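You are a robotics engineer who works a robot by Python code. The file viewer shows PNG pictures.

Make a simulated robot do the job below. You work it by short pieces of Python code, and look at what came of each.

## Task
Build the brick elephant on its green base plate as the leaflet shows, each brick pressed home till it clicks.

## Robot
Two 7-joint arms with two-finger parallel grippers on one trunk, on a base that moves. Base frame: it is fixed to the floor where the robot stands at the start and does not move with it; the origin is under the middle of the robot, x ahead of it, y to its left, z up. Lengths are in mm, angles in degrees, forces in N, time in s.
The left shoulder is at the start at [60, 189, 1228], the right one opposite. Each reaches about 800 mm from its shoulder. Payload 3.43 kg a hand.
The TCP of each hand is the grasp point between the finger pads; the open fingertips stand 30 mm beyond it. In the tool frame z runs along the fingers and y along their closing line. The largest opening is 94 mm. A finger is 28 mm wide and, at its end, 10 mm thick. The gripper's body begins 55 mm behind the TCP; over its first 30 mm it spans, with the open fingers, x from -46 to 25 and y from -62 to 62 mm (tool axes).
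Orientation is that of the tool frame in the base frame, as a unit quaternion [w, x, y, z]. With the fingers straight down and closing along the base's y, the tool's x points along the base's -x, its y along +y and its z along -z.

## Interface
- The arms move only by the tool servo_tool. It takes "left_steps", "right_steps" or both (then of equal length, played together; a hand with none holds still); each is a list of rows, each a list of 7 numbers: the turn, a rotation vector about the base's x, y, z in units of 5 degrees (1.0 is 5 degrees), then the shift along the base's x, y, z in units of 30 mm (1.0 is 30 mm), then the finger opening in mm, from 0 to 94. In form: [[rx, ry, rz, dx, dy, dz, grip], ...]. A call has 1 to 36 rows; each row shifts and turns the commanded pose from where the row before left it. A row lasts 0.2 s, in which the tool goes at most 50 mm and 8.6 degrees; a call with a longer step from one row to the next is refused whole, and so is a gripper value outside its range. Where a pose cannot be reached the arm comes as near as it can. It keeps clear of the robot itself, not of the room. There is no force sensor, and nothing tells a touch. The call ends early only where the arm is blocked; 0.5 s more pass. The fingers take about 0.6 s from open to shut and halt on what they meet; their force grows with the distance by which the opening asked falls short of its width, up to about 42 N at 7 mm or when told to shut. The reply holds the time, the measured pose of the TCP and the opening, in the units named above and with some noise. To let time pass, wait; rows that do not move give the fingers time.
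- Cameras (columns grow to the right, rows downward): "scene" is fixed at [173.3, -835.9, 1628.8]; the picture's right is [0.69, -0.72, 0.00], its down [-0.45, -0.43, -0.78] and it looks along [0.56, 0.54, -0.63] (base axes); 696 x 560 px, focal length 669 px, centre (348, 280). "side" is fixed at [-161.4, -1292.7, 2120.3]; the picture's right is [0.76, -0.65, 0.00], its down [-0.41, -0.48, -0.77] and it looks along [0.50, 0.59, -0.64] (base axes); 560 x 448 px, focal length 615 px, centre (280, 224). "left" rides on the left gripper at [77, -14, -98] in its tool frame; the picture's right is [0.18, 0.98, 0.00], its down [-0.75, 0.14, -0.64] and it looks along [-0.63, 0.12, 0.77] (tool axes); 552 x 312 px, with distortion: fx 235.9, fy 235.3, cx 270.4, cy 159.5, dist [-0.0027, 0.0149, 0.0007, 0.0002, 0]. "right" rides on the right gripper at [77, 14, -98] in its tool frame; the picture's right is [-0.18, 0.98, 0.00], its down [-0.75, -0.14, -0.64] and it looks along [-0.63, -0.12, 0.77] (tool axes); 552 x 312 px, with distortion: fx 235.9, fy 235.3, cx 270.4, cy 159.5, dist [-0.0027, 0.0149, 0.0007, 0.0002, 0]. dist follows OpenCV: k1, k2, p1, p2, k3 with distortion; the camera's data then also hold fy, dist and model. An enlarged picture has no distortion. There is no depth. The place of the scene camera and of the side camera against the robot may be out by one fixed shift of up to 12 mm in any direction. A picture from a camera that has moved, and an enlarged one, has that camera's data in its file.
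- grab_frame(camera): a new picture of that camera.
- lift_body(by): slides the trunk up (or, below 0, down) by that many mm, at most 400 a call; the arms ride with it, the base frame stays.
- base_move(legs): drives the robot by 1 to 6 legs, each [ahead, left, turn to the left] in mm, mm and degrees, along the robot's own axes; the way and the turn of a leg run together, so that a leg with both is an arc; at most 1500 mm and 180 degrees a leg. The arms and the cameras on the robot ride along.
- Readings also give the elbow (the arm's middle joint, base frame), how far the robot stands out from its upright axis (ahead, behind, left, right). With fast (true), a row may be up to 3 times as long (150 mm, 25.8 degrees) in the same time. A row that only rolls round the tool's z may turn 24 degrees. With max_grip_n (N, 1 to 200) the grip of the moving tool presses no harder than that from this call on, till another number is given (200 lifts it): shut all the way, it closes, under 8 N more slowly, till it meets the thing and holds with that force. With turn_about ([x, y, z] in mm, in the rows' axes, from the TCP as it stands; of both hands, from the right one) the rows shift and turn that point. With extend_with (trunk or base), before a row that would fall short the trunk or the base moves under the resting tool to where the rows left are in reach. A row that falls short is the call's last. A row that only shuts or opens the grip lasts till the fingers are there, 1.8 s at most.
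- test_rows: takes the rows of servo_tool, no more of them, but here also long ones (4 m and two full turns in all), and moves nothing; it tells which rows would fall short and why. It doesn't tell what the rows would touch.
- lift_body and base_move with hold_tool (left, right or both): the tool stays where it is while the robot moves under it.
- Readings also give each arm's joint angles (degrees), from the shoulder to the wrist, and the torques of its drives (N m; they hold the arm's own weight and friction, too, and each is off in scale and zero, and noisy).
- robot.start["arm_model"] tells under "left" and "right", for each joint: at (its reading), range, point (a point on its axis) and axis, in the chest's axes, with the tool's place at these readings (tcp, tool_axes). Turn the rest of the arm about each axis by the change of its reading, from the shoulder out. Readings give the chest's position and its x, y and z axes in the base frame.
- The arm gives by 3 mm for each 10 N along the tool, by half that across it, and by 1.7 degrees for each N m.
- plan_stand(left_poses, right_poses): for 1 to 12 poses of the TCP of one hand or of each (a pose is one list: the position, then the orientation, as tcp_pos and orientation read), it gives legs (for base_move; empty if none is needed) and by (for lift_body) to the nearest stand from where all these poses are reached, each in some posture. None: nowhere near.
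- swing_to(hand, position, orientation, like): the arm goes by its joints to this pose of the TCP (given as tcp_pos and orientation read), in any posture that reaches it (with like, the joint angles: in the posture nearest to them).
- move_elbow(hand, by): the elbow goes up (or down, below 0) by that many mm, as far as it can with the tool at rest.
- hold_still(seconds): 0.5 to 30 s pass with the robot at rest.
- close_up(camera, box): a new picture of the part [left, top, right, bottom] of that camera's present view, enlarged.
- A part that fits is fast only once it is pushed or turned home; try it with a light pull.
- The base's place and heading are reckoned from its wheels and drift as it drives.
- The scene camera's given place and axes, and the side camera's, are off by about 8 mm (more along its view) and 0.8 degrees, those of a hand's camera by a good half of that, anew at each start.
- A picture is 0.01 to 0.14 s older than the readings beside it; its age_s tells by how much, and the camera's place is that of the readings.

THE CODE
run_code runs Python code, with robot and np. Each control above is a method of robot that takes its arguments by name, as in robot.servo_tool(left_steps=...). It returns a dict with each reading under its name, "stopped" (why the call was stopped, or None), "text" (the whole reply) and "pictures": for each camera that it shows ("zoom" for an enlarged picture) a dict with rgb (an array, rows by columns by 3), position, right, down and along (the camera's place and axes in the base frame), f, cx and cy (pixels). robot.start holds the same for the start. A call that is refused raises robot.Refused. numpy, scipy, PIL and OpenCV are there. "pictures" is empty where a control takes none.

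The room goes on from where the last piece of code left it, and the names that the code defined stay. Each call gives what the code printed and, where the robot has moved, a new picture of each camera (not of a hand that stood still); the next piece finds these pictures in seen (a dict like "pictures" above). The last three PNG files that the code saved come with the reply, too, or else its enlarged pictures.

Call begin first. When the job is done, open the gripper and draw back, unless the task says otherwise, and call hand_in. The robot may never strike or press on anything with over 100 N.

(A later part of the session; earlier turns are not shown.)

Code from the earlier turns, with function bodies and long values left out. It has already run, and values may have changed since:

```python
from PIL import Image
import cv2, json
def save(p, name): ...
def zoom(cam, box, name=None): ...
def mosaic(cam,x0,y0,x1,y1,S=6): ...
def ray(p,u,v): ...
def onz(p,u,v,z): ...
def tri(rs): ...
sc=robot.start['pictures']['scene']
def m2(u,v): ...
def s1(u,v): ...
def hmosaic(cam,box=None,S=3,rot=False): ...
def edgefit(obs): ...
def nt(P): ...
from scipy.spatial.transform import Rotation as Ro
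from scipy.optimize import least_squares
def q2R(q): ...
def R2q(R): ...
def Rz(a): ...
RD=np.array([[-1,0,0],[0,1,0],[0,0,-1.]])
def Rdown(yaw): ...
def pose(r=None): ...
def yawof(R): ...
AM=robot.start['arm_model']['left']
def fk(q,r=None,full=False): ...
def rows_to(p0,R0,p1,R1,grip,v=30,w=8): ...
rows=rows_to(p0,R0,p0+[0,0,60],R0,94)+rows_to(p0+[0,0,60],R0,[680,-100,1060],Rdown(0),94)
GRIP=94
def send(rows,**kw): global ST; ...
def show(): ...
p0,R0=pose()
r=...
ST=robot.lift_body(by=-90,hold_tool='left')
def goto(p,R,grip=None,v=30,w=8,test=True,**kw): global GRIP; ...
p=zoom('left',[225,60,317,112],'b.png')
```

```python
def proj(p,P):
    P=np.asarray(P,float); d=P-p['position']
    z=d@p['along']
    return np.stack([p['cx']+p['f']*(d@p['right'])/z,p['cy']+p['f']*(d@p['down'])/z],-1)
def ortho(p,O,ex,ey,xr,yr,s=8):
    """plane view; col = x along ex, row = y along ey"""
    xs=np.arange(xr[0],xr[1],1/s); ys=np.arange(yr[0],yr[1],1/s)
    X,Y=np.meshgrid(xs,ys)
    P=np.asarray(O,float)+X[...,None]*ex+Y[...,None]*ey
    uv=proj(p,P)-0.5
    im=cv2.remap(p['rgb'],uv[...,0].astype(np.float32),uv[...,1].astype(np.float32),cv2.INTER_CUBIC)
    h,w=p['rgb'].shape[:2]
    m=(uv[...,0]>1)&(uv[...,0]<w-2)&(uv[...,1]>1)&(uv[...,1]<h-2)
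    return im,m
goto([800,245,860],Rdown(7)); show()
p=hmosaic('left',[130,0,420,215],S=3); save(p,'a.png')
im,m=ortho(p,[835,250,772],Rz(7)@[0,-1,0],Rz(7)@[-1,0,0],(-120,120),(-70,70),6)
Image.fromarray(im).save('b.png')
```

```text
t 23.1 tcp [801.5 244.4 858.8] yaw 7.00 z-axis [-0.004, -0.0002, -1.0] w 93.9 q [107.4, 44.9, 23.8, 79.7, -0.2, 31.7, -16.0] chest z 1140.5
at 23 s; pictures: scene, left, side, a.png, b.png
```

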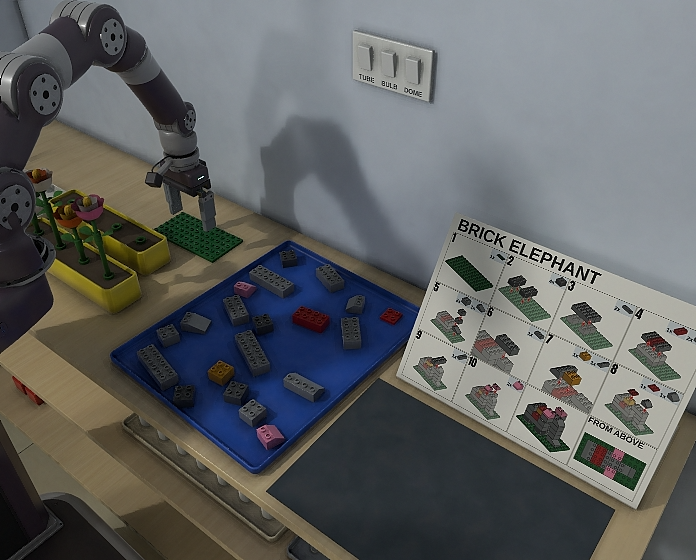

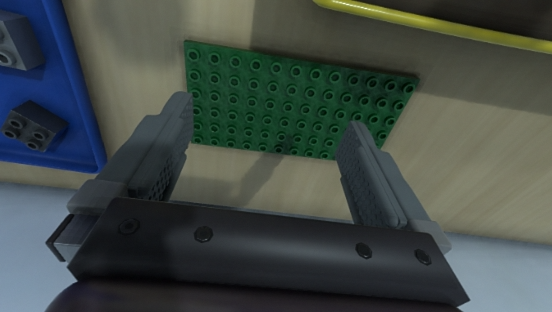

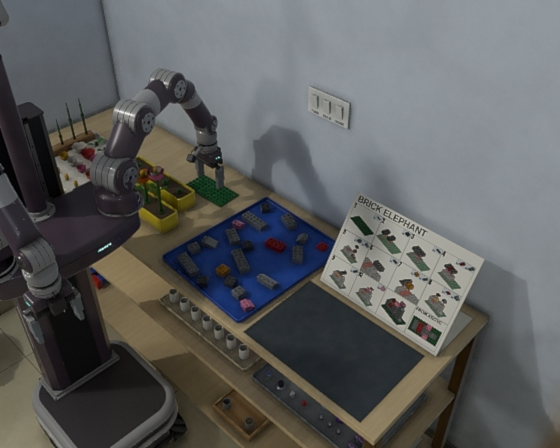

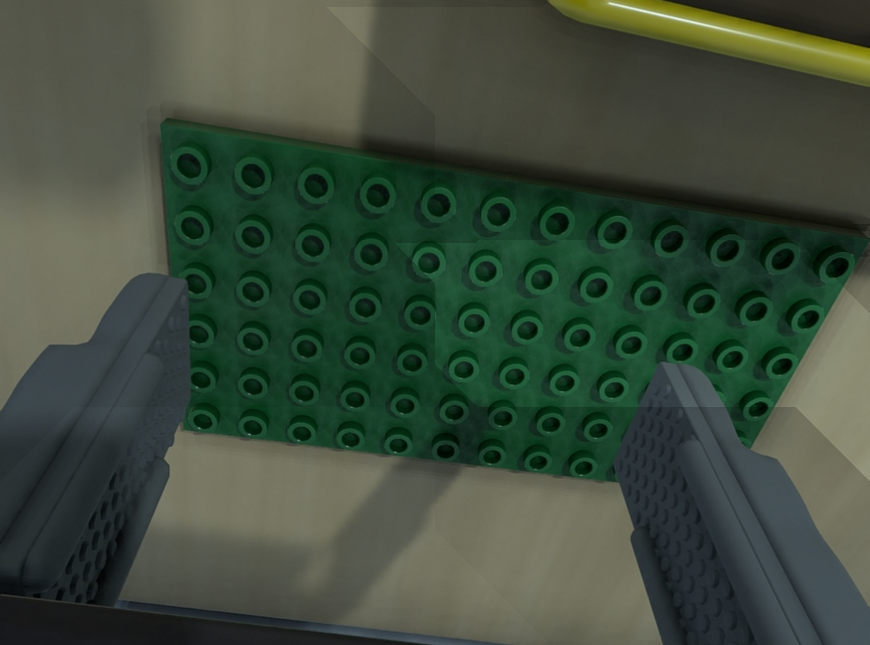

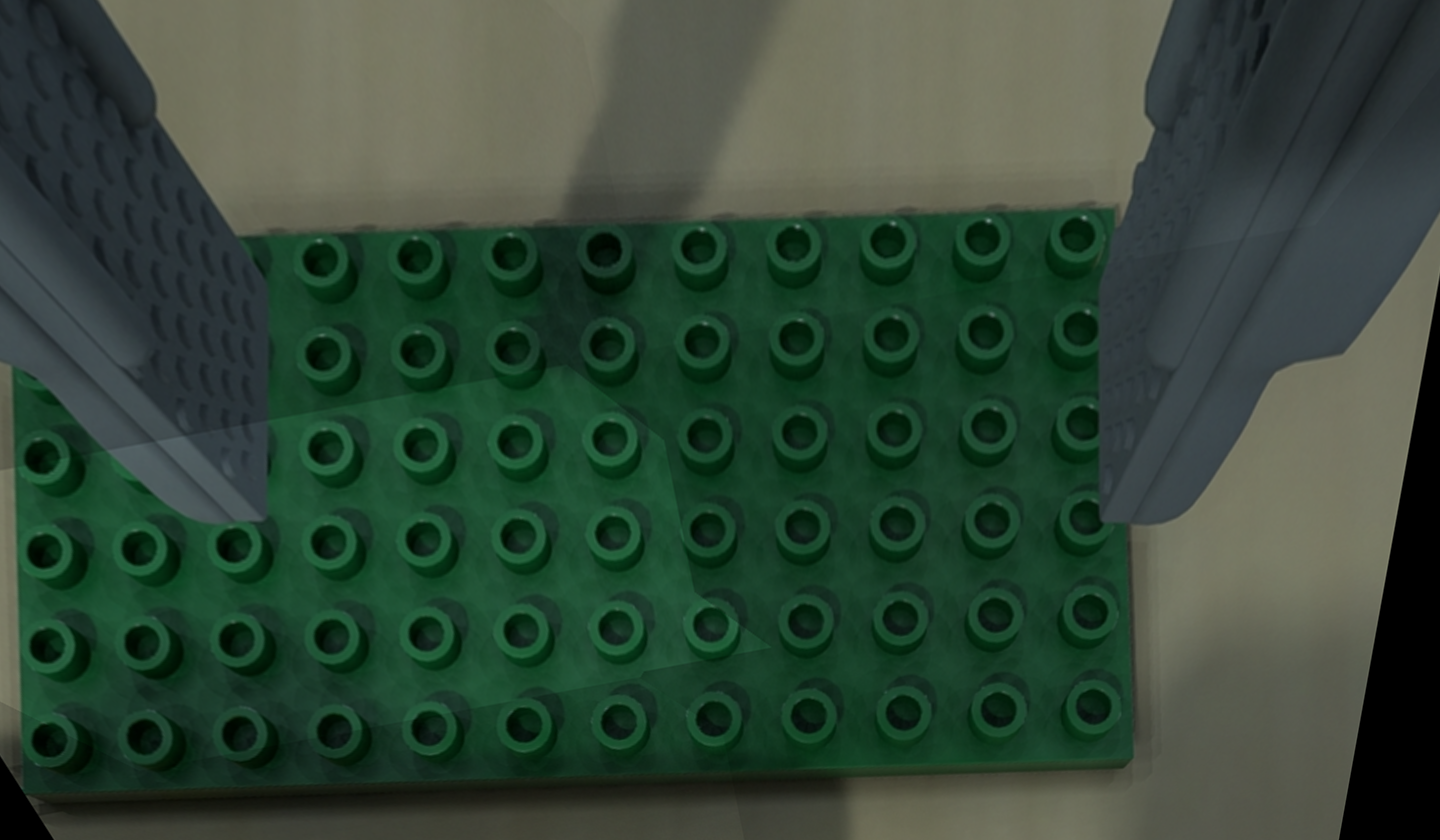

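```python
from scipy import ndimage as ndi
from scipy.signal import fftconvolve
def hmosaic(cam,box=None,S=3):
    b=robot.start['pictures'][cam]; Hb,Wb=b['rgb'].shape[:2]
    if box is None: box=[0,0,Wb,Hb]
    x0,y0,x1,y1=[int(round(v)) for v in box]
    x0=max(x0,0);y0=max(y0,0);x1=min(x1,Wb);y1=min(y1,Hb)
    bw,bh=int(Wb/S),int(Hb/S)
    F=b['f']*S; cx=(b['cx']-x0)*S; cy=(b['cy']-y0)*S
    shp=(int((y1-y0)*S),int((x1-x0)*S))
    acc=np.zeros(shp+(3,),np.float32); wt=np.zeros(shp,np.float32)
    ov=6
    nx=max(1,int(np.ceil((x1-x0-ov)/(bw-ov)))); ny=max(1,int(np.ceil((y1-y0-ov)/(bh-ov))))
    ys,xs=np.mgrid[0:shp[0],0:shp[1]].astype(np.float32)
    for bx0 in np.linspace(x0,max(x0,x1-bw),nx):
        for by0 in np.linspace(y0,max(y0,y1-bh),ny):
            bx=int(min(max(round(bx0),0),Wb-bw)); by=int(min(max(round(by0),0),Hb-bh))
            p=zoom(cam,[bx,by,bx+bw,by+bh])
            s=p['f']/F
            mu=(xs+0.5-cx)*s+p['cx']-0.5; mv=(ys+0.5-cy)*s+p['cy']-0.5
            im=p['rgb'].astype(np.float32)
            w=cv2.remap(im,mu.astype(np.float32),mv.astype(np.float32),cv2.INTER_CUBIC,borderMode=cv2.BORDER_REPLICATE)
            d=np.minimum(np.minimum(mu,im.shape[1]-1-mu),np.minimum(mv,im.shape[0]-1-mv))
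            k=np.clip(d+1,0,40).astype(np.float32)
            o=(k>0)&(wt>0)
            if o.sum()>200:
                cur=acc[o]/wt[o][:,None]
                w=w*(cur.mean(0)/np.maximum(w[o].mean(0),1))
            k=k+1e-6*(d>-20)
            acc+=w*k[...,None]; wt+=k
    out=acc/np.maximum(wt,1e-9)[...,None]
    q={k:np.array(p[k],float) for k in('position','right','down','along')}
    q.update(rgb=np.clip(out,0,255).astype(np.uint8),f=F,cx=cx,cy=cy)
    if cam=='left':
        q['nom']={k:q[k].copy() for k in('position','right','down','along')}
        q['tcp'],q['R']=pose(); q['q']=list(ST['left_joint angles'])
    return q
RIN,ROUT=3.05,4.65
def grad2(im,sig=1.0):
    g=np.log(im.astype(np.float32).sum(2)/3+12)
    gx=ndi.gaussian_filter(g,sig,order=(0,1)); gy=ndi.gaussian_filter(g,sig,order=(1,0))
    return gx,gy
def ringscore(im,m,s,rin=None,rout=None,wo=0.7):
    rin=rin or RIN; rout=rout or ROUT
    gx,gy=grad2(im,s/7)
    z=gx+1j*gy; a=np.abs(z)*s   # per mm
    f=(z/np.maximum(np.abs(z),1e-9))**2*(a/(a+0.25))*ndi.binary_erosion(m,iterations=3)
    n=int(6*s); yy,xx=np.mgrid[-n:n+1,-n:n+1]/s; rr=np.hypot(xx,yy); e=np.exp(-2j*np.arctan2(yy,xx))
    k1=np.exp(-(rr-rin)**2/2/0.14**2); k2=np.exp(-(rr-rout)**2/2/0.14**2)
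    K=e*(k1/k1.sum()+wo*k2/k2.sum())/(1+wo)
    return fftconvolve(f,K[::-1,::-1],mode='same').real
def peaks(sc_,s,thr=0.25,rad=4):
    mx=ndi.maximum_filter(sc_,size=int(2*rad*s)+1)
    out=[]
    for i,j in zip(*np.nonzero((sc_==mx)&(sc_>thr))):
        if 1<i<sc_.shape[0]-2 and 1<j<sc_.shape[1]-2:
            dx=0.5*(sc_[i,j-1]-sc_[i,j+1])/(sc_[i,j-1]-2*sc_[i,j]+sc_[i,j+1])
            dy=0.5*(sc_[i-1,j]-sc_[i+1,j])/(sc_[i-1,j]-2*sc_[i,j]+sc_[i+1,j])
            out.append((j+dx,i+dy,sc_[i,j]))
    return np.array(out).reshape(-1,3)
def findrings(p,O,ex,ey,xr,yr,s=8,thr=0.25,**kw):
    im,m=ortho(p,O,ex,ey,xr,yr,s)
    pk=peaks(ringscore(im,m,s,**kw),s,thr)
    xy=np.c_[xr[0]+pk[:,0]/s,yr[0]+pk[:,1]/s]
    P=np.asarray(O,float)+xy[:,:1]*ex+xy[:,1:]*ey
    return xy,proj(p,P),pk[:,2],im
p=hmosaic('left',[130,0,420,215],S=3)
ex,ey=Rz(8.6)@[0,-1,0],Rz(8.6)@[-1,0,0]
for rin,rout in [(2.8,4.6),(2.9,4.6),(3.0,4.6),(3.1,4.6),(3.2,4.6),(3.0,4.4),(3.0,4.5),(3.0,4.7),(3.0,4.8)]:
    xy,uv,scr,im=findrings(p,[835,275,770],ex,ey,(-110,110),(-60,60),8,rin=rin,rout=rout)
    print(rin,rout,len(xy),np.sort(scr)[::-1][:50].mean())
print(np.c_[xy,scr][:30])
```

```text
2.8 4.6 64 0.7108438270449368
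2.9 4.6 64 0.731191228929585
3.0 4.6 64 0.7202857372186471
3.1 4.6 64 0.6784554038271934
3.2 4.6 64 0.6107216736286747
3.0 4.4 64 0.6777008686880458
3.0 4.5 64 0.7100108310839611
3.0 4.7 64 0.7057823555486415
3.0 4.8 64 0.6692768116965041
[[ 85.57 -26.99   0.62]
 [ 53.63 -26.86   0.64]
 [ 69.56 -26.91   0.63]
 [  5.83 -26.74   0.67]
 [ 21.76 -26.69   0.64]
 [ 37.66 -26.79   0.63]
 [-26.04 -26.49   0.65]
 [-10.11 -26.56   0.63]
 [-41.99 -26.42   0.65]
 [ 69.65 -11.     0.67]
 [ 85.62 -11.06   0.58]
 [ 37.78 -10.87   0.66]
 [ 53.73 -10.93   0.66]
 [  5.88 -10.76   0.7 ]
 [ 21.82 -10.8    0.65]
 [-26.02 -10.58   0.68]
 [-10.08 -10.66   0.65]
 [-41.96 -10.51   0.67]
 [ 85.75   4.79   0.54]
 [ 53.81   4.94   0.66]
 [ 69.77   4.88   0.66]
 [ 37.87   5.02   0.66]
 [  5.93   5.16   0.67]
 [ 21.89   5.09   0.66]
 [-10.02   5.22   0.67]
 [-41.91   5.37   0.68]
 [-25.98   5.32   0.67]
 [-89.85   5.57   0.69]
 [ 85.89  20.66   0.51]
 [ 53.9   20.81   0.67]]
at 23 s; pictures: 121_zoom.png, 122_zoom.png, 123_zoom.png
```

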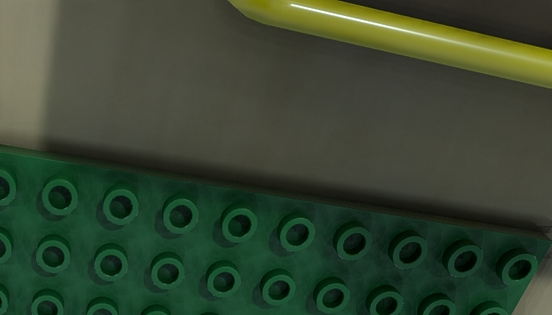

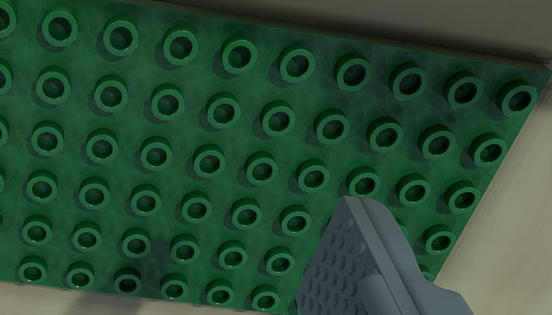

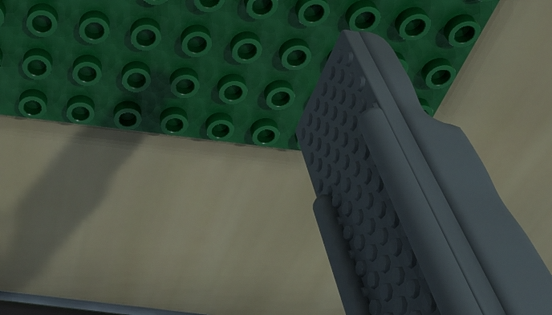

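```python
RIN,ROUT=2.94,4.6
PITCH=16.0
def dummy(): Image.fromarray(np.zeros((8,8,3),np.uint8)).save('dummy.png')
def camR(n): return np.array([n['right'],n['down'],n['along']]).T
def orthon(M):
    U,_,Vt=np.linalg.svd(M); return U@Vt
DELTA=np.zeros(6)
def fixcam(p,D=None):
    D=DELTA if D is None else D
    Rn=orthon(camR(p['nom'])); Rc=Rn@Ro.from_rotvec(D[3:6],degrees=True).as_matrix()
    p['position']=p['nom']['position']+Rn@D[:3]; p['right'],p['down'],p['along']=Rc.T
    return p
def boxfor(P,mar=6):
    tcp,R=pose(); b=robot.start['pictures']['left']
    c=dict(position=tcp+R@MT,f=b['f'],cx=b['cx'],cy=b['cy']); c['right'],c['down'],c['along']=(R@MR).T
    uv=proj(c,P)
    return [max(0,uv[:,0].min()-mar),max(0,uv[:,1].min()-mar),min(552,uv[:,0].max()+mar),min(235,uv[:,1].max()+mar)]
MR=orthon(p['R'].T@camR(p['nom'])); MT=p['R'].T@(p['nom']['position']-p['tcp']); print(MR,MT)
PLc=np.array([835,275,770.])+ex*(-2.1)+ey*13.1; PLyaw=8.6-90+0.2
GRID=np.array([[(c-5.5)*16,(r-2.5)*16,0] for c in range(12) for r in range(6)])
VIEWS=[]
def plateview(S=3):
    Rp=Rz(PLyaw); G=PLc+GRID@Rp.T
    p=fixcam(hmosaic('left',boxfor(G,14),S))
    xy,uv,scr,im=findrings(p,PLc,Rp[:,0],Rp[:,1],(-105,105),(-58,58),8,thr=0.42)
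    d=xy[:,None,:]-GRID[None,:,:2]; k=np.linalg.norm(d,axis=2).argmin(1); off=d[np.arange(len(k)),k]
    med=np.median(off,0); ok=np.linalg.norm(off-med,axis=1)<2.5
    v=dict(nom=p['nom'],tcp=p['tcp'],R=p['R'],q=p['q'],n=(uv[ok]-[p['cx'],p['cy']])/p['f'],idx=k[ok])
    print('rings',ok.sum(),'of',len(ok),'offset',med)
    return v,p
v,p=plateview(); VIEWS.append(v)
def vpose(yaw,z=865,back=25,tx=0,ty=0,side=0):
    R=Rdown(yaw)@Ro.from_euler('xy',[tx,ty],degrees=True).as_matrix()
    C=PLc.copy()
    P=C-R[:,2]*(z-C[2])+R[:,0]*back+R[:,1]*side
    return P,R
for a in [dict(yaw=-40),dict(yaw=-85),dict(yaw=-130,back=10),dict(yaw=-85,z=890,ty=15),dict(yaw=-60,z=890,tx=18),dict(yaw=-60,z=890,tx=-18),dict(yaw=7,z=880,back=10)]:
    P,R=vpose(**a)
    try:
        goto(P,R); show()
        v,p=plateview(); VIEWS.append(v)
    except RuntimeError as e: print(a,e)
dummy()
```

```text
[[ 0.18 -0.75 -0.63]
 [ 0.98  0.14  0.12]
 [-0.   -0.64  0.77]] [ 76.63 -13.69 -99.  ]
rings 64 of 64 offset [0.1  0.02]
t 24.8 tcp [801.9 292.  867.2] yaw -39.99 z-axis [0.0024, -0.0051, -1.0] w 93.9 q [112.8, 47.6, 21.5, 75.1, 0.6, 35.8, -69.0] chest z 1140.5
rings 66 of 66 offset [ 1.97 -1.73]
t 26.5 tcp [819.3 299.3 865.3] yaw -84.89 z-axis [0.0057, 0.0003, -1.0] w 93.9 q [112.6, 51.4, 19.5, 70.0, 0.0, 38.8, -113.1] chest z 1140.5
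rings 66 of 66 offset [ 0.25 -2.31]
t 28.2 tcp [829.2 282.1 863.1] yaw -130.20 z-axis [-0.0025, 0.0054, -1.0] w 93.9 q [110.2, 51.7, 19.6, 69.5, -0.4, 39.2, -155.8] chest z 1140.5
rings 64 of 64 offset [-0.18 -2.72]
t 29.8 tcp [822.9 268.7 893.5] yaw -84.58 z-axis [-0.0276, 0.2584, -0.9656] w 93.9 q [102.9, 41.8, 25.9, 74.9, -25.2, 36.6, -83.0] chest z 1140.5
rings 66 of 66 offset [ 1.55 -2.04]
{'yaw': -60, 'z': 890, 'tx': 18} left hand would fall short: row 3, 4, 5 (row 3: joint 6 at its end (1 is at the shoulder); short by 3.0 mm and 2.0 degrees; no clear posture reaches the last pose from here; it does with the base 0.0 mm ahead and 100.0 to the left; it does with the tool turned by [7.0, -13.0, 0.0] degrees about the base axes; with extend_with the robot looks for a place from which the rows are in reach)
t 31.2 tcp [777.8 278.8 885.2] yaw -60.20 z-axis [0.2768, 0.1589, -0.9477] w 93.9 q [112.6, 29.7, 34.3, 93.7, -7.5, 3.7, -81.1] chest z 1140.5
rings 68 of 68 offset [-0.17 -1.32]
t 33.4 tcp [809.5 275.6 877.9] yaw 7.00 z-axis [-0.0055, -0.0084, -0.9999] w 93.9 q [110.4, 43.3, 27.7, 70.7, 0.2, 38.7, -19.2] chest z 1140.5
rings 66 of 66 offset [ 1.32 -1.23]
at 33 s; pictures: scene, left, side, dummy.png
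```

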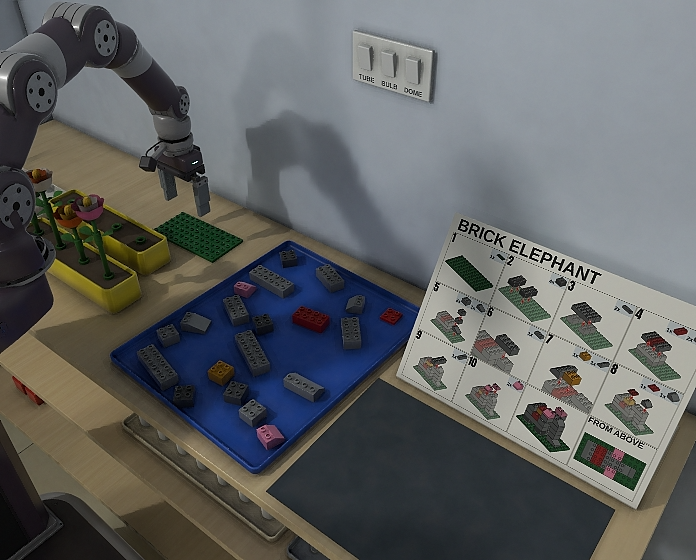

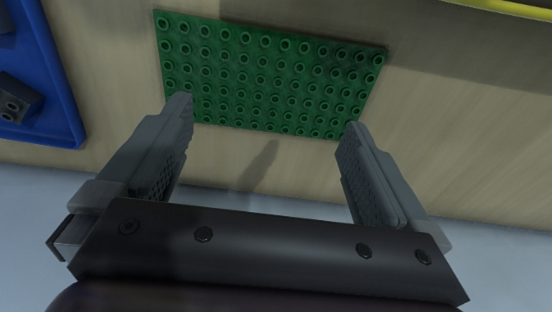

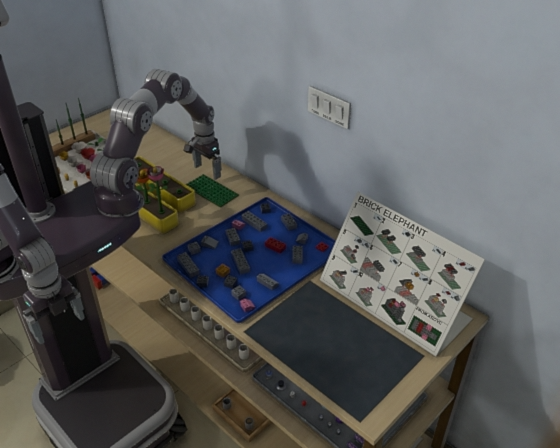

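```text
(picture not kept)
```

```python
for a in [dict(yaw=50),dict(yaw=97),dict(yaw=97,z=890,ty=15),dict(yaw=140,back=0),dict(yaw=175,back=0,z=850),dict(yaw=97,z=840,back=10),dict(yaw=7,z=840,back=10)]:
    P,R=vpose(**a)
    try:
        goto(P,R); show()
        v,p=plateview(); VIEWS.append(v)
    except RuntimeError as e: print(a,e)
dummy()
def pnp(v,pitch=16.,fs=1.0):
    obj=GRID[v['idx']]*pitch/16
    ok,rv,tv=cv2.solvePnP(obj,v['n']/fs,np.eye(3),None,flags=cv2.SOLVEPNP_IPPE)
    rv,tv=cv2.solvePnPRefineLM(obj,v['n']/fs,np.eye(3),None,rv,tv)
    Rc=cv2.Rodrigues(rv)[0]; X=obj@Rc.T+tv.ravel(); res=(X[:,:2]/X[:,2:]-v['n']/fs)*X[:,2:]
    return Rc,tv.ravel(),np.sqrt((res**2).mean())
for fs in [0.99,0.995,1,1.005,1.01]:
    print(fs,np.round([pnp(v,fs=fs)[2] for v in VIEWS],3).tolist())
def he(x,ret=False):
    D=x[:6]; c=x[6:9]; Rp=Ro.from_rotvec([x[9],x[10],0],degrees=True).as_matrix()@Rz(x[11]); pitch=x[12]
    out=[]
    for v in VIEWS:
        Rc,tv,_=pnp(v,pitch)
        q=fixcam(dict(nom=v['nom']),D); Rw=camR(q)
        cw=q['position']+Rw@tv; Rpw=Rw@Rc
        out.append(np.r_[cw-c,Ro.from_matrix(Rpw@Rp.T).as_rotvec(degrees=True)*3])
    return np.array(out) if ret else np.ravel(out)
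s=least_squares(he,np.r_[np.zeros(6),PLc,0,0,PLyaw,16.],diff_step=None,x_scale=1.0,method='lm')
print(s.x); e=he(s.x,True); e[:,3:]/=3; print(e); print(e.std(0))
```

```text
t 35.0 tcp [807.2 253.6 865.8] yaw 50.41 z-axis [-0.0017, 0.0036, -1.0] w 93.9 q [108.2, 42.4, 29.8, 72.7, -0.6, 35.1, 27.0] chest z 1140.5
rings 67 of 67 offset [ 0.38 -2.64]
t 37.4 tcp [823.5 251.2 865.8] yaw 96.73 z-axis [-0.0017, 0.0042, -1.0] w 93.9 q [107.0, 45.3, 28.0, 69.3, -0.6, 37.4, 74.5] chest z 1140.5
rings 66 of 66 offset [-0.19 -1.2 ]
t 38.3 tcp [821.6 283.1 892.2] yaw 96.77 z-axis [0.028, -0.2583, -0.9657] w 93.9 q [116.5, 49.8, 22.6, 62.7, 17.0, 52.7, 53.4] chest z 1140.5
rings 66 of 66 offset [-0.01 -1.78]
t 39.9 tcp [820.6 273.4 865.4] yaw 140.23 z-axis [0.0002, 0.0063, -1.0] w 93.9 q [109.7, 47.2, 25.5, 69.0, -0.5, 38.0, 115.2] chest z 1140.9
rings 63 of 63 offset [-0.1  -2.89]
t 41.3 tcp [822.6 275.7 848.2] yaw 174.73 z-axis [-0.0021, -0.0019, -1.0] w 93.9 q [109.9, 50.1, 25.4, 67.0, 0.1, 37.6, 149.1] chest z 1140.9
rings 65 of 65 offset [ 0.61 -4.47]
t 43.6 tcp [820.6 265.7 841.9] yaw 96.97 z-axis [-0.0008, -0.01, -1.0] w 93.9 q [109.1, 50.0, 26.3, 67.5, 1.0, 36.3, 71.5] chest z 1140.9
rings 63 of 63 offset [-0.71 -1.44]
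t 46.6 tcp [813.5 273.7 840. ] yaw 6.77 z-axis [0.0024, -0.0059, -1.0] w 93.9 q [110.3, 49.3, 27.3, 68.3, 0.5, 35.0, -19.6] chest z 1140.9
rings 62 of 62 offset [-1.38 -0.67]
0.99 [0.032, 0.061, 0.059, 0.046, 0.039, 0.059, 0.038, 0.053, 0.05, 0.039, 0.042, 0.038, 0.05, 0.04]
0.995 [0.018, 0.043, 0.036, 0.028, 0.03, 0.04, 0.02, 0.032, 0.031, 0.031, 0.025, 0.019, 0.031, 0.023]
1 [0.015, 0.033, 0.023, 0.022, 0.027, 0.028, 0.012, 0.022, 0.029, 0.029, 0.021, 0.02, 0.028, 0.018]
1.005 [0.027, 0.037, 0.032, 0.035, 0.032, 0.034, 0.027, 0.033, 0.046, 0.034, 0.034, 0.038, 0.043, 0.03]
1.01 [0.043, 0.053, 0.053, 0.054, 0.041, 0.052, 0.046, 0.053, 0.068, 0.044, 0.052, 0.059, 0.065, 0.048]
[ -0.63  -1.12  -2.58  -0.33   0.34  -0.45 819.79 274.57 770.81  -0.04   0.02 -80.59  16.  ]
[[ 0.53  0.37  0.61  0.09 -0.    0.  ]
 [-0.16 -0.94  0.36 -0.09  0.11  0.11]
 [-0.19  0.28 -0.65  0.02  0.06 -0.05]
 [-0.23  0.94 -0.13  0.04 -0.03  0.06]
 [ 0.3  -0.98 -0.18 -0.06 -0.05 -0.08]
 [ 0.06  1.04  0.13 -0.13 -0.05 -0.03]
 [ 0.02 -1.06 -0.    0.06 -0.08 -0.03]
 [-0.95 -0.42 -0.93 -0.05 -0.05 -0.01]
 [ 0.63  0.16 -0.63 -0.01  0.01 -0.01]
 [ 0.16 -0.22  0.41 -0.05 -0.01 -0.12]
 [ 0.02 -0.42  0.34  0.01 -0.06  0.09]
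 [-0.8  -0.63  1.14  0.02  0.03  0.04]
 [ 0.53  0.28 -0.21  0.05  0.05  0.05]
 [ 0.09  1.62 -0.25  0.09  0.09 -0.04]]
[0.44 0.79 0.53 0.06 0.06 0.06]
at 47 s; pictures: scene, left, side, dummy.png
```

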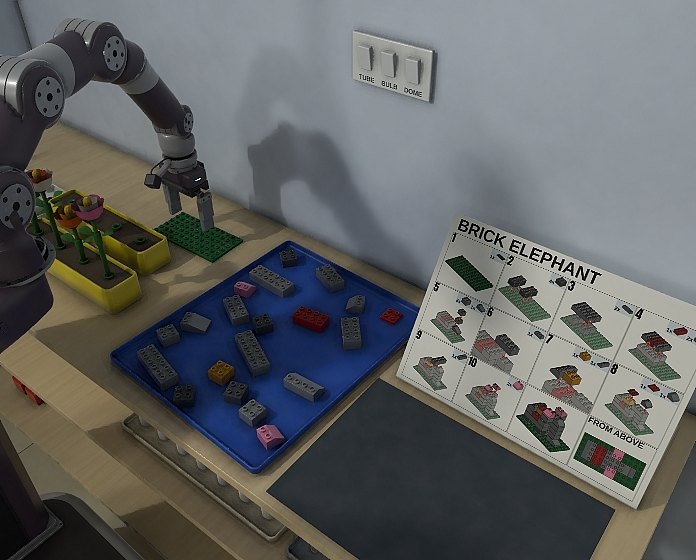

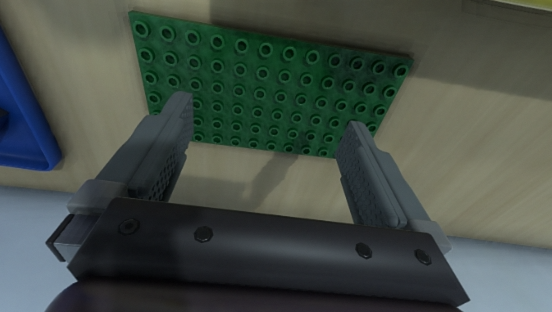

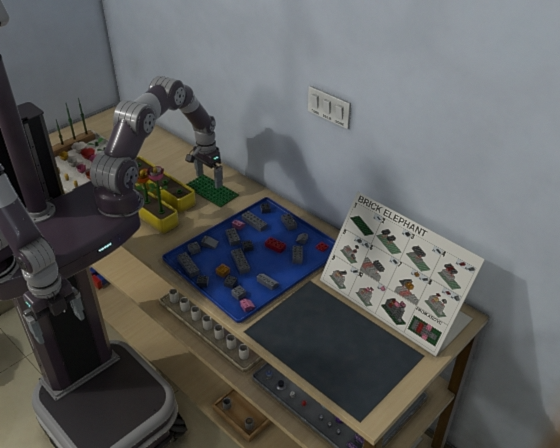

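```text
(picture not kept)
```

```python
DELTA=s.x[:6].copy(); PLc=s.x[6:9].copy(); PLyaw=float(s.x[11])
MRn=Ro.from_matrix([v['R'].T@orthon(camR(v['nom'])) for v in VIEWS]).mean().as_matrix()
MTs=np.array([v['R'].T@(v['nom']['position']-v['tcp']) for v in VIEWS]); print(MTs.mean(0),MTs.std(0))
MTn=MTs.mean(0)
MR=MRn@Ro.from_rotvec(DELTA[3:],degrees=True).as_matrix(); MT=MTn+MRn@DELTA[:3]
print(MR,MT)
def vis_tool():
    Rp=Rz(PLyaw)
    p=fixcam(hmosaic('left',[185,60,369,164],3))
    xy,uv,scr,im=findrings(p,PLc,Rp[:,0],Rp[:,1],(-80,80),(-58,58),8,thr=0.45)
    d=xy[:,None,:]-GRID[None,:,:2]; k=np.linalg.norm(d,axis=2).argmin(1); off=d[np.arange(len(k)),k]
    med=np.median(off,0); ok=np.linalg.norm(off-med,axis=1)<1.5
    v=dict(n=(uv[ok]-[p['cx'],p['cy']])/p['f'],idx=k[ok])
    Rc,tv,rms=pnp(v)
    Rw=Rp@Rc.T; cw=PLc-Rw@tv
    Rt=Rw@MR.T; return cw-Rt@MT,Rt
def rel(d=(0,0,0),rv=(0,0,0),n=1,wait=0,**kw):
    rows=[[*map(float,np.array(rv)/n/5),*map(float,np.array(d)/n/30),float(GRIP)] for _ in range(n)]+[[0,0,0,0,0,0,float(GRIP)]]*wait
    return send(rows,**kw)
a0,R0=vis_tool(); print(a0,pose()[0])
cum=np.zeros(3)
for d in [(0,0,0),(0,0,0),(.5,0,0),(.5,0,0),(.5,0,0),(-.5,0,0),(-.5,0,0),(-.5,0,0),(0,.5,0),(0,.5,0),(0,.5,0),(0,.5,0),(0,-.5,0),(0,-.5,0),(0,-.5,0),(0,-.5,0),(0,0,-1),(0,0,-1),(0,0,-5),(0,0,-5),(0,0,12)]:
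    rel(d); cum+=d; a,R=vis_tool()
    print(cum,'vis',a-a0,'rot',Ro.from_matrix(R@R0.T).as_rotvec(degrees=True),'read-vis',pose()[0]-a,ST['left_joint angles'],ST['time'])
dummy()
```

```text
[ 76.69 -14.81 -97.05] [0.7  1.32 0.98]
[[ 0.19 -0.75 -0.63]
 [ 0.98  0.15  0.13]
 [ 0.   -0.65  0.76]] [ 79.05 -15.9  -98.3 ]
[813.55 274.44 839.72] [813.5 273.7 840. ]
[0. 0. 0.] vis [ 0.06  0.26 -0.1 ] rot [-0.07  0.06  0.01] read-vis [-0.01 -0.81  0.28] [110.3, 49.3, 27.3, 68.3, 0.5, 35.0, -19.6] 46.8
[0. 0. 0.] vis [ 0.05  0.21 -0.06] rot [-0.06  0.06  0.05] read-vis [-0.   -0.85  0.23] [110.3, 49.3, 27.3, 68.3, 0.5, 35.0, -19.5] 47.1
[0.5 0.  0. ] vis [ 0.08  0.21 -0.07] rot [-0.06  0.06  0.06] read-vis [-0.03 -0.85  0.25] [110.3, 49.3, 27.3, 68.3, 0.5, 35.0, -19.5] 47.4
[1. 0. 0.] vis [ 1.15 -0.21 -0.27] rot [-0.05  0.06  0.06] read-vis [-0.2  -1.13 -0.06] [110.2, 49.4, 27.2, 68.1, 0.5, 35.1, -19.4] 48.1
[1.5 0.  0. ] vis [ 1.61  0.3  -0.2 ] rot [-0.06  0.06  0.06] read-vis [-0.06 -0.74 -0.42] [110.2, 49.6, 27.1, 67.9, 0.5, 35.3, -19.4] 48.5
[1. 0. 0.] vis [ 1.07  0.75 -0.35] rot [-0.06  0.06  0.05] read-vis [ 0.17 -0.99 -0.07] [110.3, 49.6, 27.1, 68.0, 0.5, 35.2, -19.5] 49.0
[0.5 0.  0. ] vis [ 1.04  0.83 -0.34] rot [-0.07  0.06  0.05] read-vis [ 0.21 -1.08  0.02] [110.3, 49.6, 27.1, 68.0, 0.5, 35.2, -19.5] 49.3
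[0. 0. 0.] vis [-0.23  0.52 -0.48] rot [-0.07  0.03  0.05] read-vis [-0.22 -0.46  0.16] [110.3, 49.3, 27.3, 68.3, 0.5, 34.9, -19.5] 49.7
[0.  0.5 0. ] vis [-0.29  0.57 -0.42] rot [-0.07  0.04  0.05] read-vis [-0.17 -0.51  0.1 ] [110.3, 49.3, 27.3, 68.3, 0.5, 35.0, -19.5] 50.0
[0. 1. 0.] vis [ 0.44  0.97 -0.5 ] rot [-0.07  0.06  0.05] read-vis [-0.1  -1.01  0.88] [110.3, 49.5, 27.2, 68.0, 0.5, 35.1, -19.5] 50.4
[0.  1.5 0. ] vis [ 0.5   1.02 -0.54] rot [-0.06  0.04  0.06] read-vis [-0.15 -1.06  0.92] [110.3, 49.5, 27.2, 68.0, 0.5, 35.1, -19.5] 50.7
[0. 2. 0.] vis [ 0.58  2.08 -0.64] rot [-0.05  0.04  0.05] read-vis [ 0.36 -1.83  0.22] [110.5, 49.7, 27.1, 67.9, 0.5, 35.2, -19.7] 51.1
[0.  1.5 0. ] vis [-0.02  1.29 -0.74] rot [-0.04  0.04  0.08] read-vis [ 0.27 -0.63 -0.38] [110.4, 49.5, 27.3, 68.1, 0.5, 35.0, -19.6] 51.6
[0. 1. 0.] vis [ 0.01  1.24 -0.73] rot [-0.05  0.04  0.07] read-vis [ 0.24 -0.68 -0.39] [110.4, 49.5, 27.3, 68.1, 0.5, 35.0, -19.6] 51.9
[0.  0.5 0. ] vis [-0.01  1.26 -0.73] rot [-0.07  0.05  0.06] read-vis [ 0.26 -0.7  -0.39] [110.4, 49.5, 27.3, 68.1, 0.5, 35.0, -19.6] 52.2
[0. 0. 0.] vis [-0.54  0.4  -0.81] rot [-0.06  0.02  0.06] read-vis [ 0.29 -0.04 -0.61] [110.3, 49.3, 27.4, 68.3, 0.5, 34.8, -19.5] 52.7
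[ 0.  0. -1.] vis [-0.47  0.05 -1.86] rot [-0.07  0.05  0.05] read-vis [-0.18 -0.99  0.84] [110.3, 49.5, 27.4, 68.2, 0.5, 34.8, -19.5] 53.2
[ 0.  0. -2.] vis [-0.38 -0.25 -2.97] rot [-0.06  0.05  0.06] read-vis [ 0.43 -0.59  0.05] [110.3, 49.6, 27.4, 68.1, 0.5, 34.7, -19.5] 53.6
[ 0.  0. -7.] vis [-0.34 -0.26 -8.45] rot [-0.07  0.08  0.08] read-vis [ 0.59 -0.88 -0.78] [110.2, 50.4, 27.5, 67.7, 0.5, 34.3, -19.5] 54.2
[  0.   0. -12.] vis [  0.06  -0.47 -12.4 ] rot [-0.03  0.05  0.07] read-vis [-0.11 -0.78 -1.12] [110.2, 51.0, 27.5, 67.3, 0.5, 34.0, -19.4] 54.8
[0. 0. 0.] vis [-0.2   0.12 -0.71] rot [-0.06  0.07  0.06] read-vis [ 1.44 -0.46 -0.41] [110.3, 49.4, 27.3, 68.2, 0.5, 35.0, -19.5] 55.6
at 56 s; pictures: scene, side, dummy.png
```

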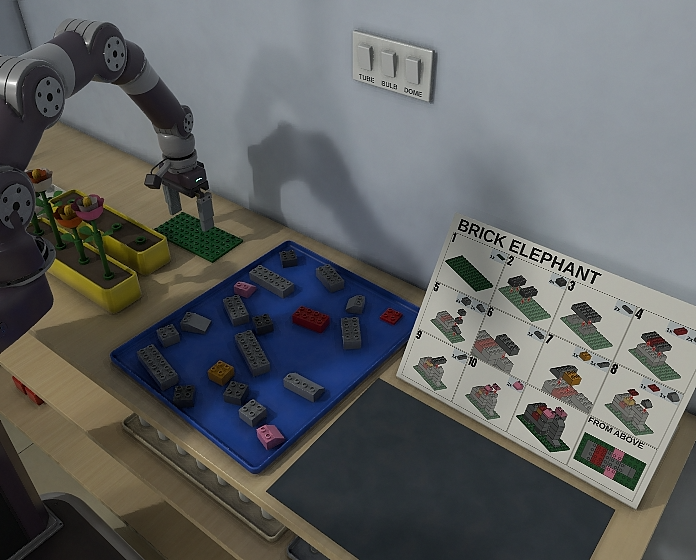

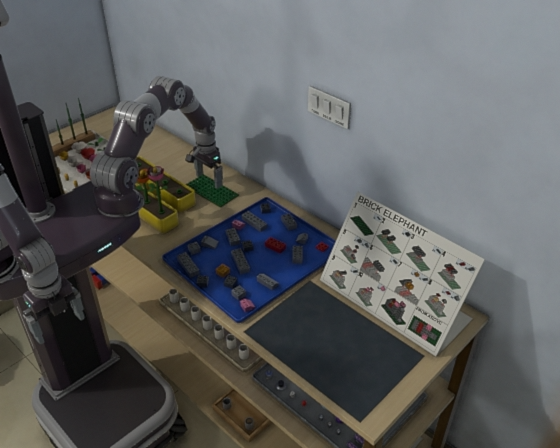

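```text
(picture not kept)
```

```python
MTn=np.array([77,-14,-98.]); MT=MTn+MRn@DELTA[:3]; print(MT)
def toolcam(p):
    q=dict(p); q['position']=MT.copy(); q['right'],q['down'],q['along']=MR.T; return q
def draw(im,p,pts,col=(255,0,0),closed=False,th=1):
    uv=proj(p,np.array(pts,float))-0.5
    cv2.polylines(im,[np.round(uv*16).astype(np.int32)],closed,col,th,cv2.LINE_AA,4)
def bright(im,g=0.65): return np.clip((im/255.)**g*270,0,255).astype(np.uint8)
outs=[]
for w in [94,32]:
    GRIP=w; rel(wait=4); ww=ST['left_gripper_width']; print(ww)
    p=toolcam(hmosaic('left',[150,80,390,210],4)); im=bright(p['rgb'])
    for sg in (-1,1):
        y=sg*ww/2
        draw(im,p,[[14,y,0],[14,y,30],[-14,y,30],[-14,y,0]])
        draw(im,p,[[14,y,30],[14,y+sg*10,30],[14,y+sg*10,20]],(0,255,0))
    outs.append(im)
Image.fromarray(np.vstack(outs)).save('a.png')
```

```text
[ 79.36 -15.08 -99.26]
93.9
31.5
at 58 s; pictures: scene, left, side, a.png
```

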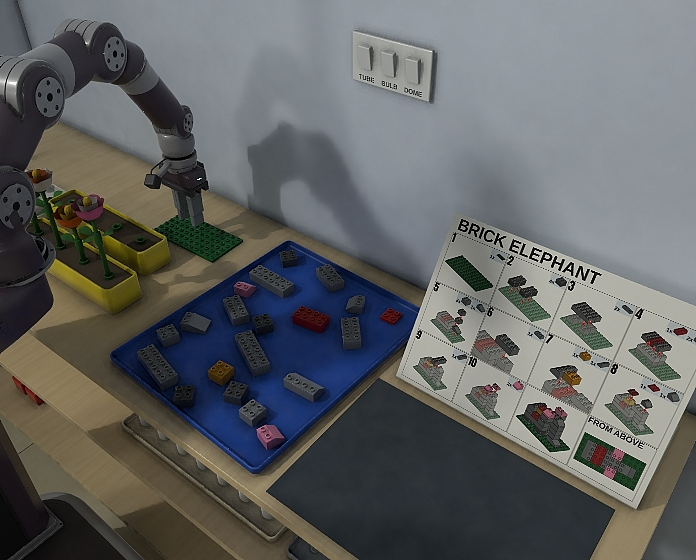

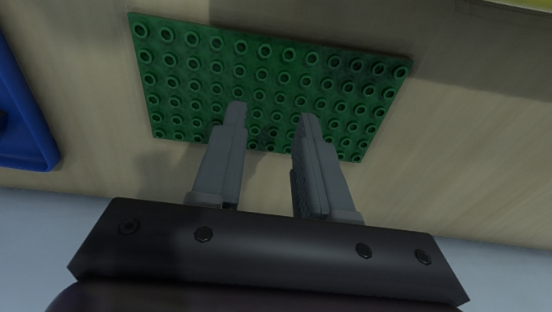

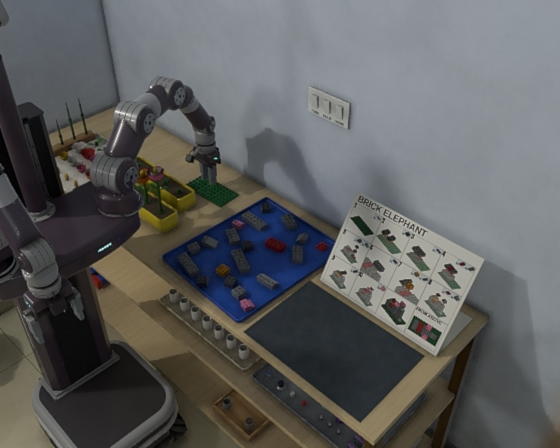

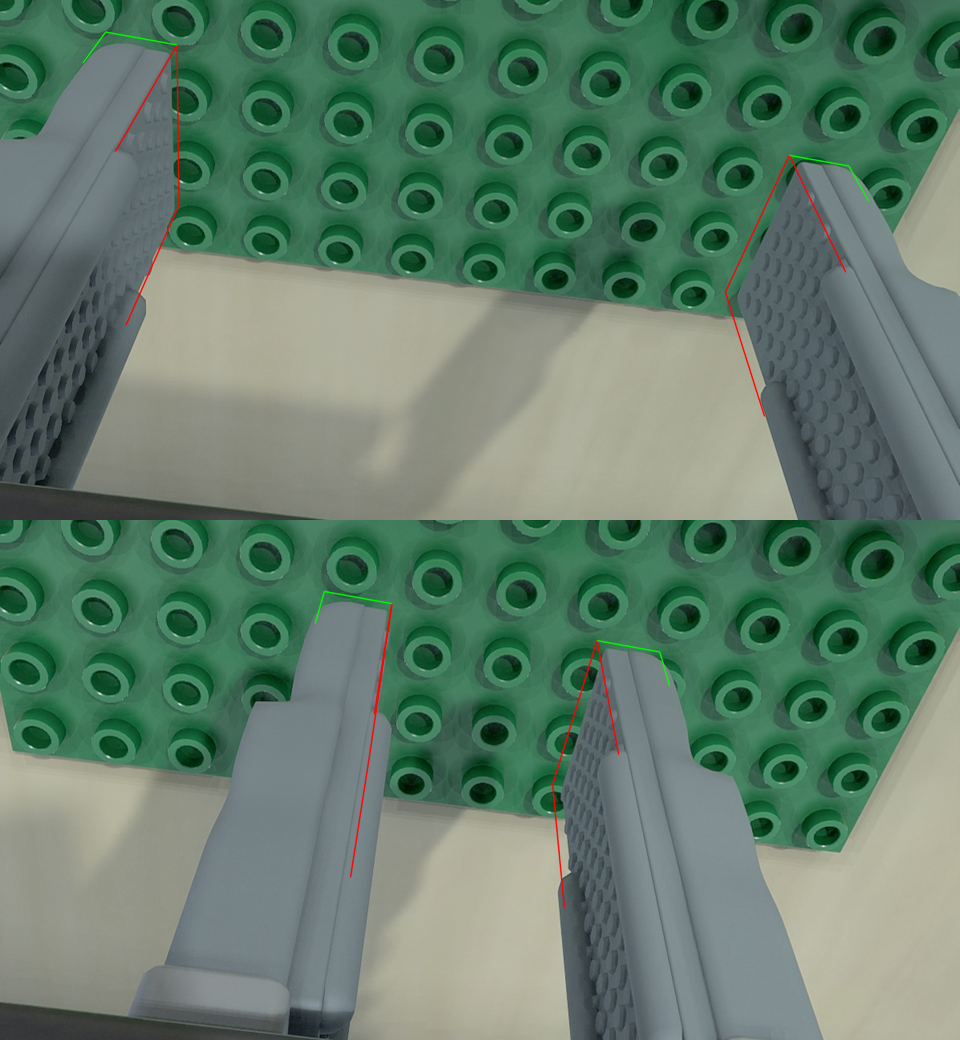

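```python
GRIP=94
goto([800,150,920],Rdown(7)); 
SURV=[]
for P in [(800,10,900),(830,-160,900),(670,-200,900),(660,-20,900),(560,-190,930),(590,-60,930)]:
    try:
        goto(P,Rdown(5)); rel(wait=1); show()
        p=fixcam(hmosaic('left',[90,0,460,200],3)); SURV.append(p)
    except RuntimeError as e: print(P,e)
ZS=786.5
allr=[]
canvas=np.zeros((int(480*3),int(520*3),3),np.uint8)
for i,p in enumerate(SURV):
    xy,uv,scr,im=findrings(p,[0,0,ZS],np.array([1.,0,0]),np.array([0,1.,0]),(p['tcp'][0]-70,p['tcp'][0]+150),(p['tcp'][1]-160,p['tcp'][1]+160),6,thr=0.4)
    allr.append((xy,uv,scr)); print(i,len(xy))
import matplotlib
```

```text
t 61.8 tcp [799.8  10.6 899.9] yaw 5.04 z-axis [-0.004, -0.0002, -1.0] w 94.0 q [75.9, 31.0, 32.2, 84.9, -0.2, 32.1, 13.7] chest z 1140.5
t 64.5 tcp [ 830.2 -161.2  898.3] yaw 4.81 z-axis [-0.0001, 0.002, -1.0] w 94.0 q [56.5, 47.4, 22.4, 65.2, -0.1, 45.0, 32.7] chest z 1141.0
t 66.9 tcp [ 667.8 -199.   901.7] yaw 5.27 z-axis [0.0018, 0.0041, -1.0] w 94.0 q [39.9, 26.3, 35.1, 90.6, -0.4, 28.1, 50.1] chest z 1139.2
t 69.2 tcp [661.6 -20.3 897.1] yaw 4.70 z-axis [0.0001, -0.002, -1.0] w 94.0 q [66.0, 11.7, 43.7, 110.3, -0.1, 14.2, 23.1] chest z 1141.4
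t 71.7 tcp [ 560.5 -190.5  929.3] yaw 4.81 z-axis [-0.002, -0.0001, -1.0] w 94.0 q [27.1, 10.9, 38.9, 108.0, -0.1, 22.2, 62.1] chest z 1141.4
t 74.4 tcp [591.9 -60.6 933.4] yaw 5.27 z-axis [0.0019, 0.0021, -1.0] w 94.0 q [51.1, 0.4, 42.9, 121.9, -0.2, 14.9, 38.7] chest z 1141.4
0 30
1 29
2 27
3 30
4 38
5 45
Traceback (most recent call last):
  File "code24", line 16, in <module>
    import matplotlib
ModuleNotFoundError: No module named 'matplotlib'
at 74 s; pictures: scene, left, side, 305_zoom.png, 306_zoom.png, 307_zoom.png
```

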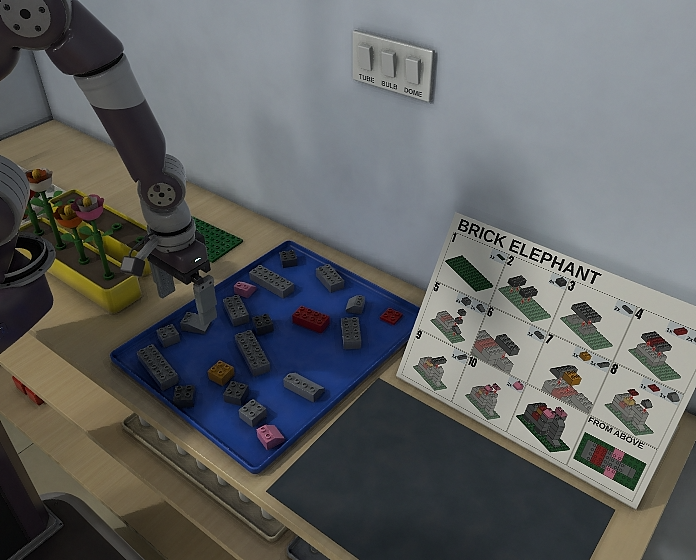

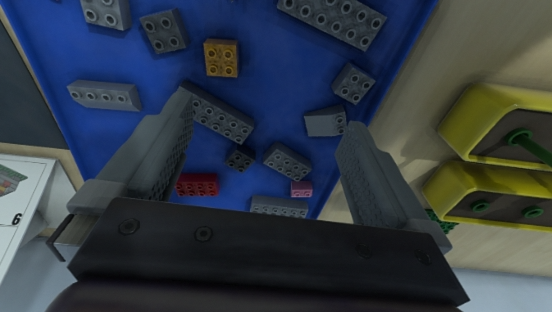

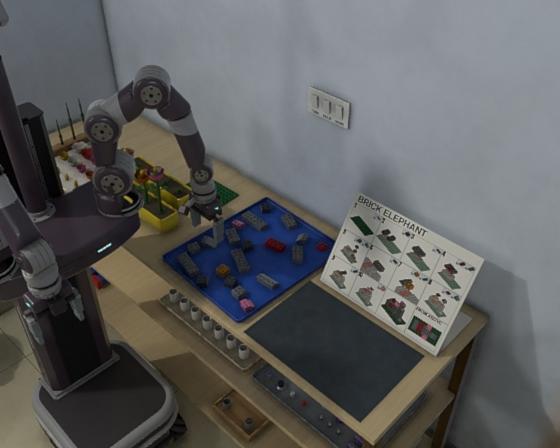

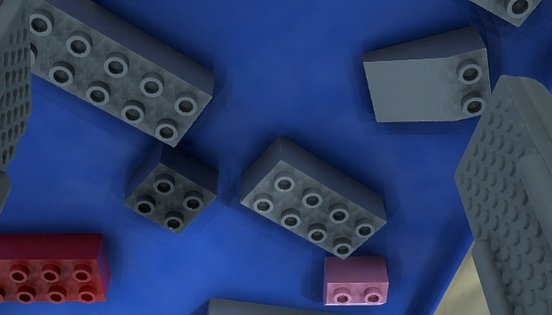

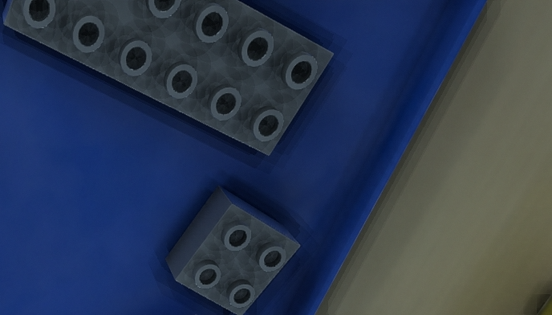

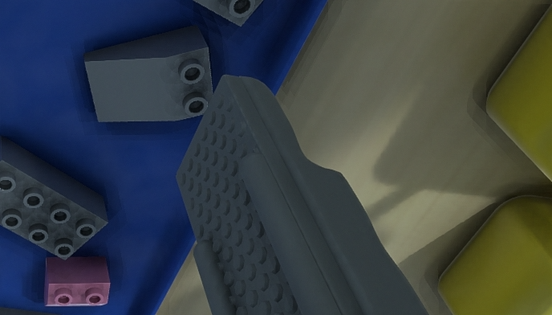

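```python
TY={'22':(2,2,19.2,False),'24':(4,2,19.2,False),'26':(6,2,19.2,False),'S3':(3,2,19.2,True),'S2':(2,2,19.2,True),'S4':(2,4,19.2,True),'RP':(2,2,6.4,False)}
SH=4.5
def studs(t):
    nx,ny,h,sl=TY[t]
    return np.array([[(i-(nx-1)/2)*16,(j-(ny-1)/2)*16,h+SH] for i in range(1 if sl else nx) for j in range(ny)])
BT=dict(D1='22',D2='22',D3='22',D4='22',A='26',B='26',C='26',G1='24',G2='24',G3='24',RED='24',g1='22',g2='22',S3='S3',S2='S2',S4='S4',OR='22',RP='RP',P1='S2',P2='S2')
# two studs of each brick in the scene mosaic, with their indices in the model
ini=dict(D1=((1110,312),(1156,305)),D2=((957,710),(1006,698)),D3=((468,1141),(526,1137)),D4=((774,1113),(828,1126)),g1=((387,778),(437,759)),g2=((871,1218),(911,1249)),OR=((682,983),(724,1003)),RP=((1714,657),(1757,677)),
 A=((925,394),(1096,488)),B=((838,779),(930,951)),C=((250,877),(374,1032)),G1=((1323,379),(1392,456)),G2=((765,565),(811,655)),G3=((1474,686),(1486,792)),RED=((1184,647),(1316,696)),
 S3=((512,686),(532,653)),S2=((1560,552),(1551,582)),S4=((1274,1101),(1137,1030)),P1=((873,486),(833,470)),P2=((1009,1383),(977,1343)))
ZT=762.8
BP={}
sc_off=PLc-(onz(sc,*m2(497,48),PLc[2])+onz(sc,*m2(672,308),PLc[2]))/2; print(sc_off)
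for n,(a,b) in ini.items():
    t=BT[n]; S_=studs(t); z=ZT+S_[0,2]
    A_,B_=onz(sc,*m2(*a),z)+sc_off,onz(sc,*m2(*b),z)+sc_off
    ia,ib=(0,len(S_)-1) if TY[t][3] else (0,len(S_)-2)
    d=S_[ib]-S_[ia]; yaw=np.degrees(np.arctan2(*(B_-A_)[1::-1])-np.arctan2(d[1],d[0]))
    c=A_-Rz(yaw)@S_[ia]; BP[n]=np.array([c[0],c[1],ZT,(yaw+180)%360-180])
def match(p,t,pos,R,tol=5,thr=0.4,s=8,mar=12):
    S_=studs(t); O=pos+R@[0,0,S_[0,2]]
    xy,uv,scr,im=findrings(p,O,R[:,0],R[:,1],(S_[:,0].min()-mar,S_[:,0].max()+mar),(S_[:,1].min()-mar,S_[:,1].max()+mar),s,thr=thr)
    if len(xy)==0: return np.zeros(0,int),np.zeros((0,2)),np.zeros((0,2)),np.zeros(0)
    D=np.linalg.norm(xy[:,None]-S_[None,:,:2],axis=2)
    k=[];j=[]
    for i in range(len(S_)):
        c=np.nonzero(D[:,i]<tol)[0]
        if len(c): k.append(i); j.append(c[scr[c].argmax()])
    return np.array(k,int),uv[j],xy[j],scr[j]
def fitflat(obs,t,b,freez=False):
    S_=studs(t)
    def f(x):
        z=x[3] if freez else b[2]
        P=np.array([x[0],x[1],z])+S_@Rz(x[2]).T
        return np.concatenate([((proj(p,P[k])-uv)/p['f']*200).ravel() for p,k,uv in obs]+[[0.001*(x[3]-b[2])]])
    s=least_squares(f,[b[0],b[1],b[3],b[2]],loss='soft_l1',f_scale=0.5)
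    return np.array([s.x[0],s.x[1],s.x[3] if freez else b[2],s.x[2]]),np.sqrt((s.fun**2).mean())
def visible(p,P):
    uv=proj(p,P); return 0<uv[0]<p['rgb'].shape[1] and 0<uv[1]<p['rgb'].shape[0] and (P-p['position'])@p['along']>0
for n in BP:
    obs=[]
    for p in SURV:
        if not visible(p,BP[n][:3]+[0,0,20]): continue
        k,uv,xy,scr=match(p,BT[n],BP[n][:3],Rz(BP[n][3]),tol=7.5,s=6,mar=14)
        if len(k)>=2: obs.append((p,k,uv))
    if obs:
        b,e=fitflat(obs,BT[n],BP[n]); b2,e2=fitflat(obs,BT[n],BP[n],True)
        print(n,b,b-BP[n],'rms %.2f'%e,[len(o[1]) for o in obs],'z %.1f %.2f'%(b2[2],e2)); BP[n]=b
    else: print(n,'none',BP[n])
dummy()
```

```text
[-6.59 19.34  0.  ]
D1 [898.53  55.19 762.8  -30.64] [3.09 0.69 0.   1.19] rms 0.58 [4, 4] z 765.2 0.39
D2 none [725.04 -62.22 762.8  -25.75]
D3 [515.55 -98.92 762.8  -40.48] [-3.25  2.7   0.    0.54] rms 0.02 [2] z 763.9 0.00
D4 none [ 582.84 -158.75  762.8   -63.23]
g1 [589.28  36.07 762.8  -12.63] [ 4.38 -5.39  0.    1.78] rms 0.24 [4, 2] z 762.5 0.24
g2 none [ 574.98 -211.46  762.8   -87.98]
OR none [ 594.35 -103.17  762.8   -76.86]
RP [ 908.85 -218.62  762.8   -79.16] [-5.72 -2.02  0.    2.79] rms 0.01 [2] z 763.5 0.00
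A [825.78  22.39 762.8  -85.54] [ 4.67 -1.31  0.   -0.2 ] rms 0.73 [12, 8, 5] z 765.1 0.61
B [ 657.14 -103.14  762.8  -108.41] [-6.13  0.65  0.    1.49] rms 0.36 [6, 6, 5, 5] z 763.7 0.27
C none [525.8  -11.45 762.8  -97.32]
G1 [ 916.49  -53.66  762.8  -106.87] [ 6.32  0.5   0.   -0.82] rms 0.39 [3, 4] z 764.5 0.28
G2 [ 721.6     4.    762.8  -110.14] [ 6.26 -2.21  0.    0.85] rms 0.20 [8, 6, 8] z 763.2 0.19
G3 none [ 822.68 -197.03  762.8  -131.77]
RED [ 791.61 -121.18  762.8   -73.39] [-5.24 -4.94  0.    1.22] rms 0.01 [3] z 763.3 0.01
S3 [646.13  28.87 762.8  -57.11] [ 5.13 -4.18  0.    1.56] rms 0.30 [2, 2, 2] z 762.9 0.30
S2 none [ 887.28 -146.79  762.8   121.94]
S4 none [ 674.63 -227.17  762.8     9.98]
P1 [776.19  45.26 762.8   17.55] [ 4.06 -1.84  0.    4.18] rms 0.65 [2, 2, 2] z 763.9 0.65
P2 none [ 565.44 -265.86  762.8    -9.78]
at 74 s; pictures: dummy.png
```

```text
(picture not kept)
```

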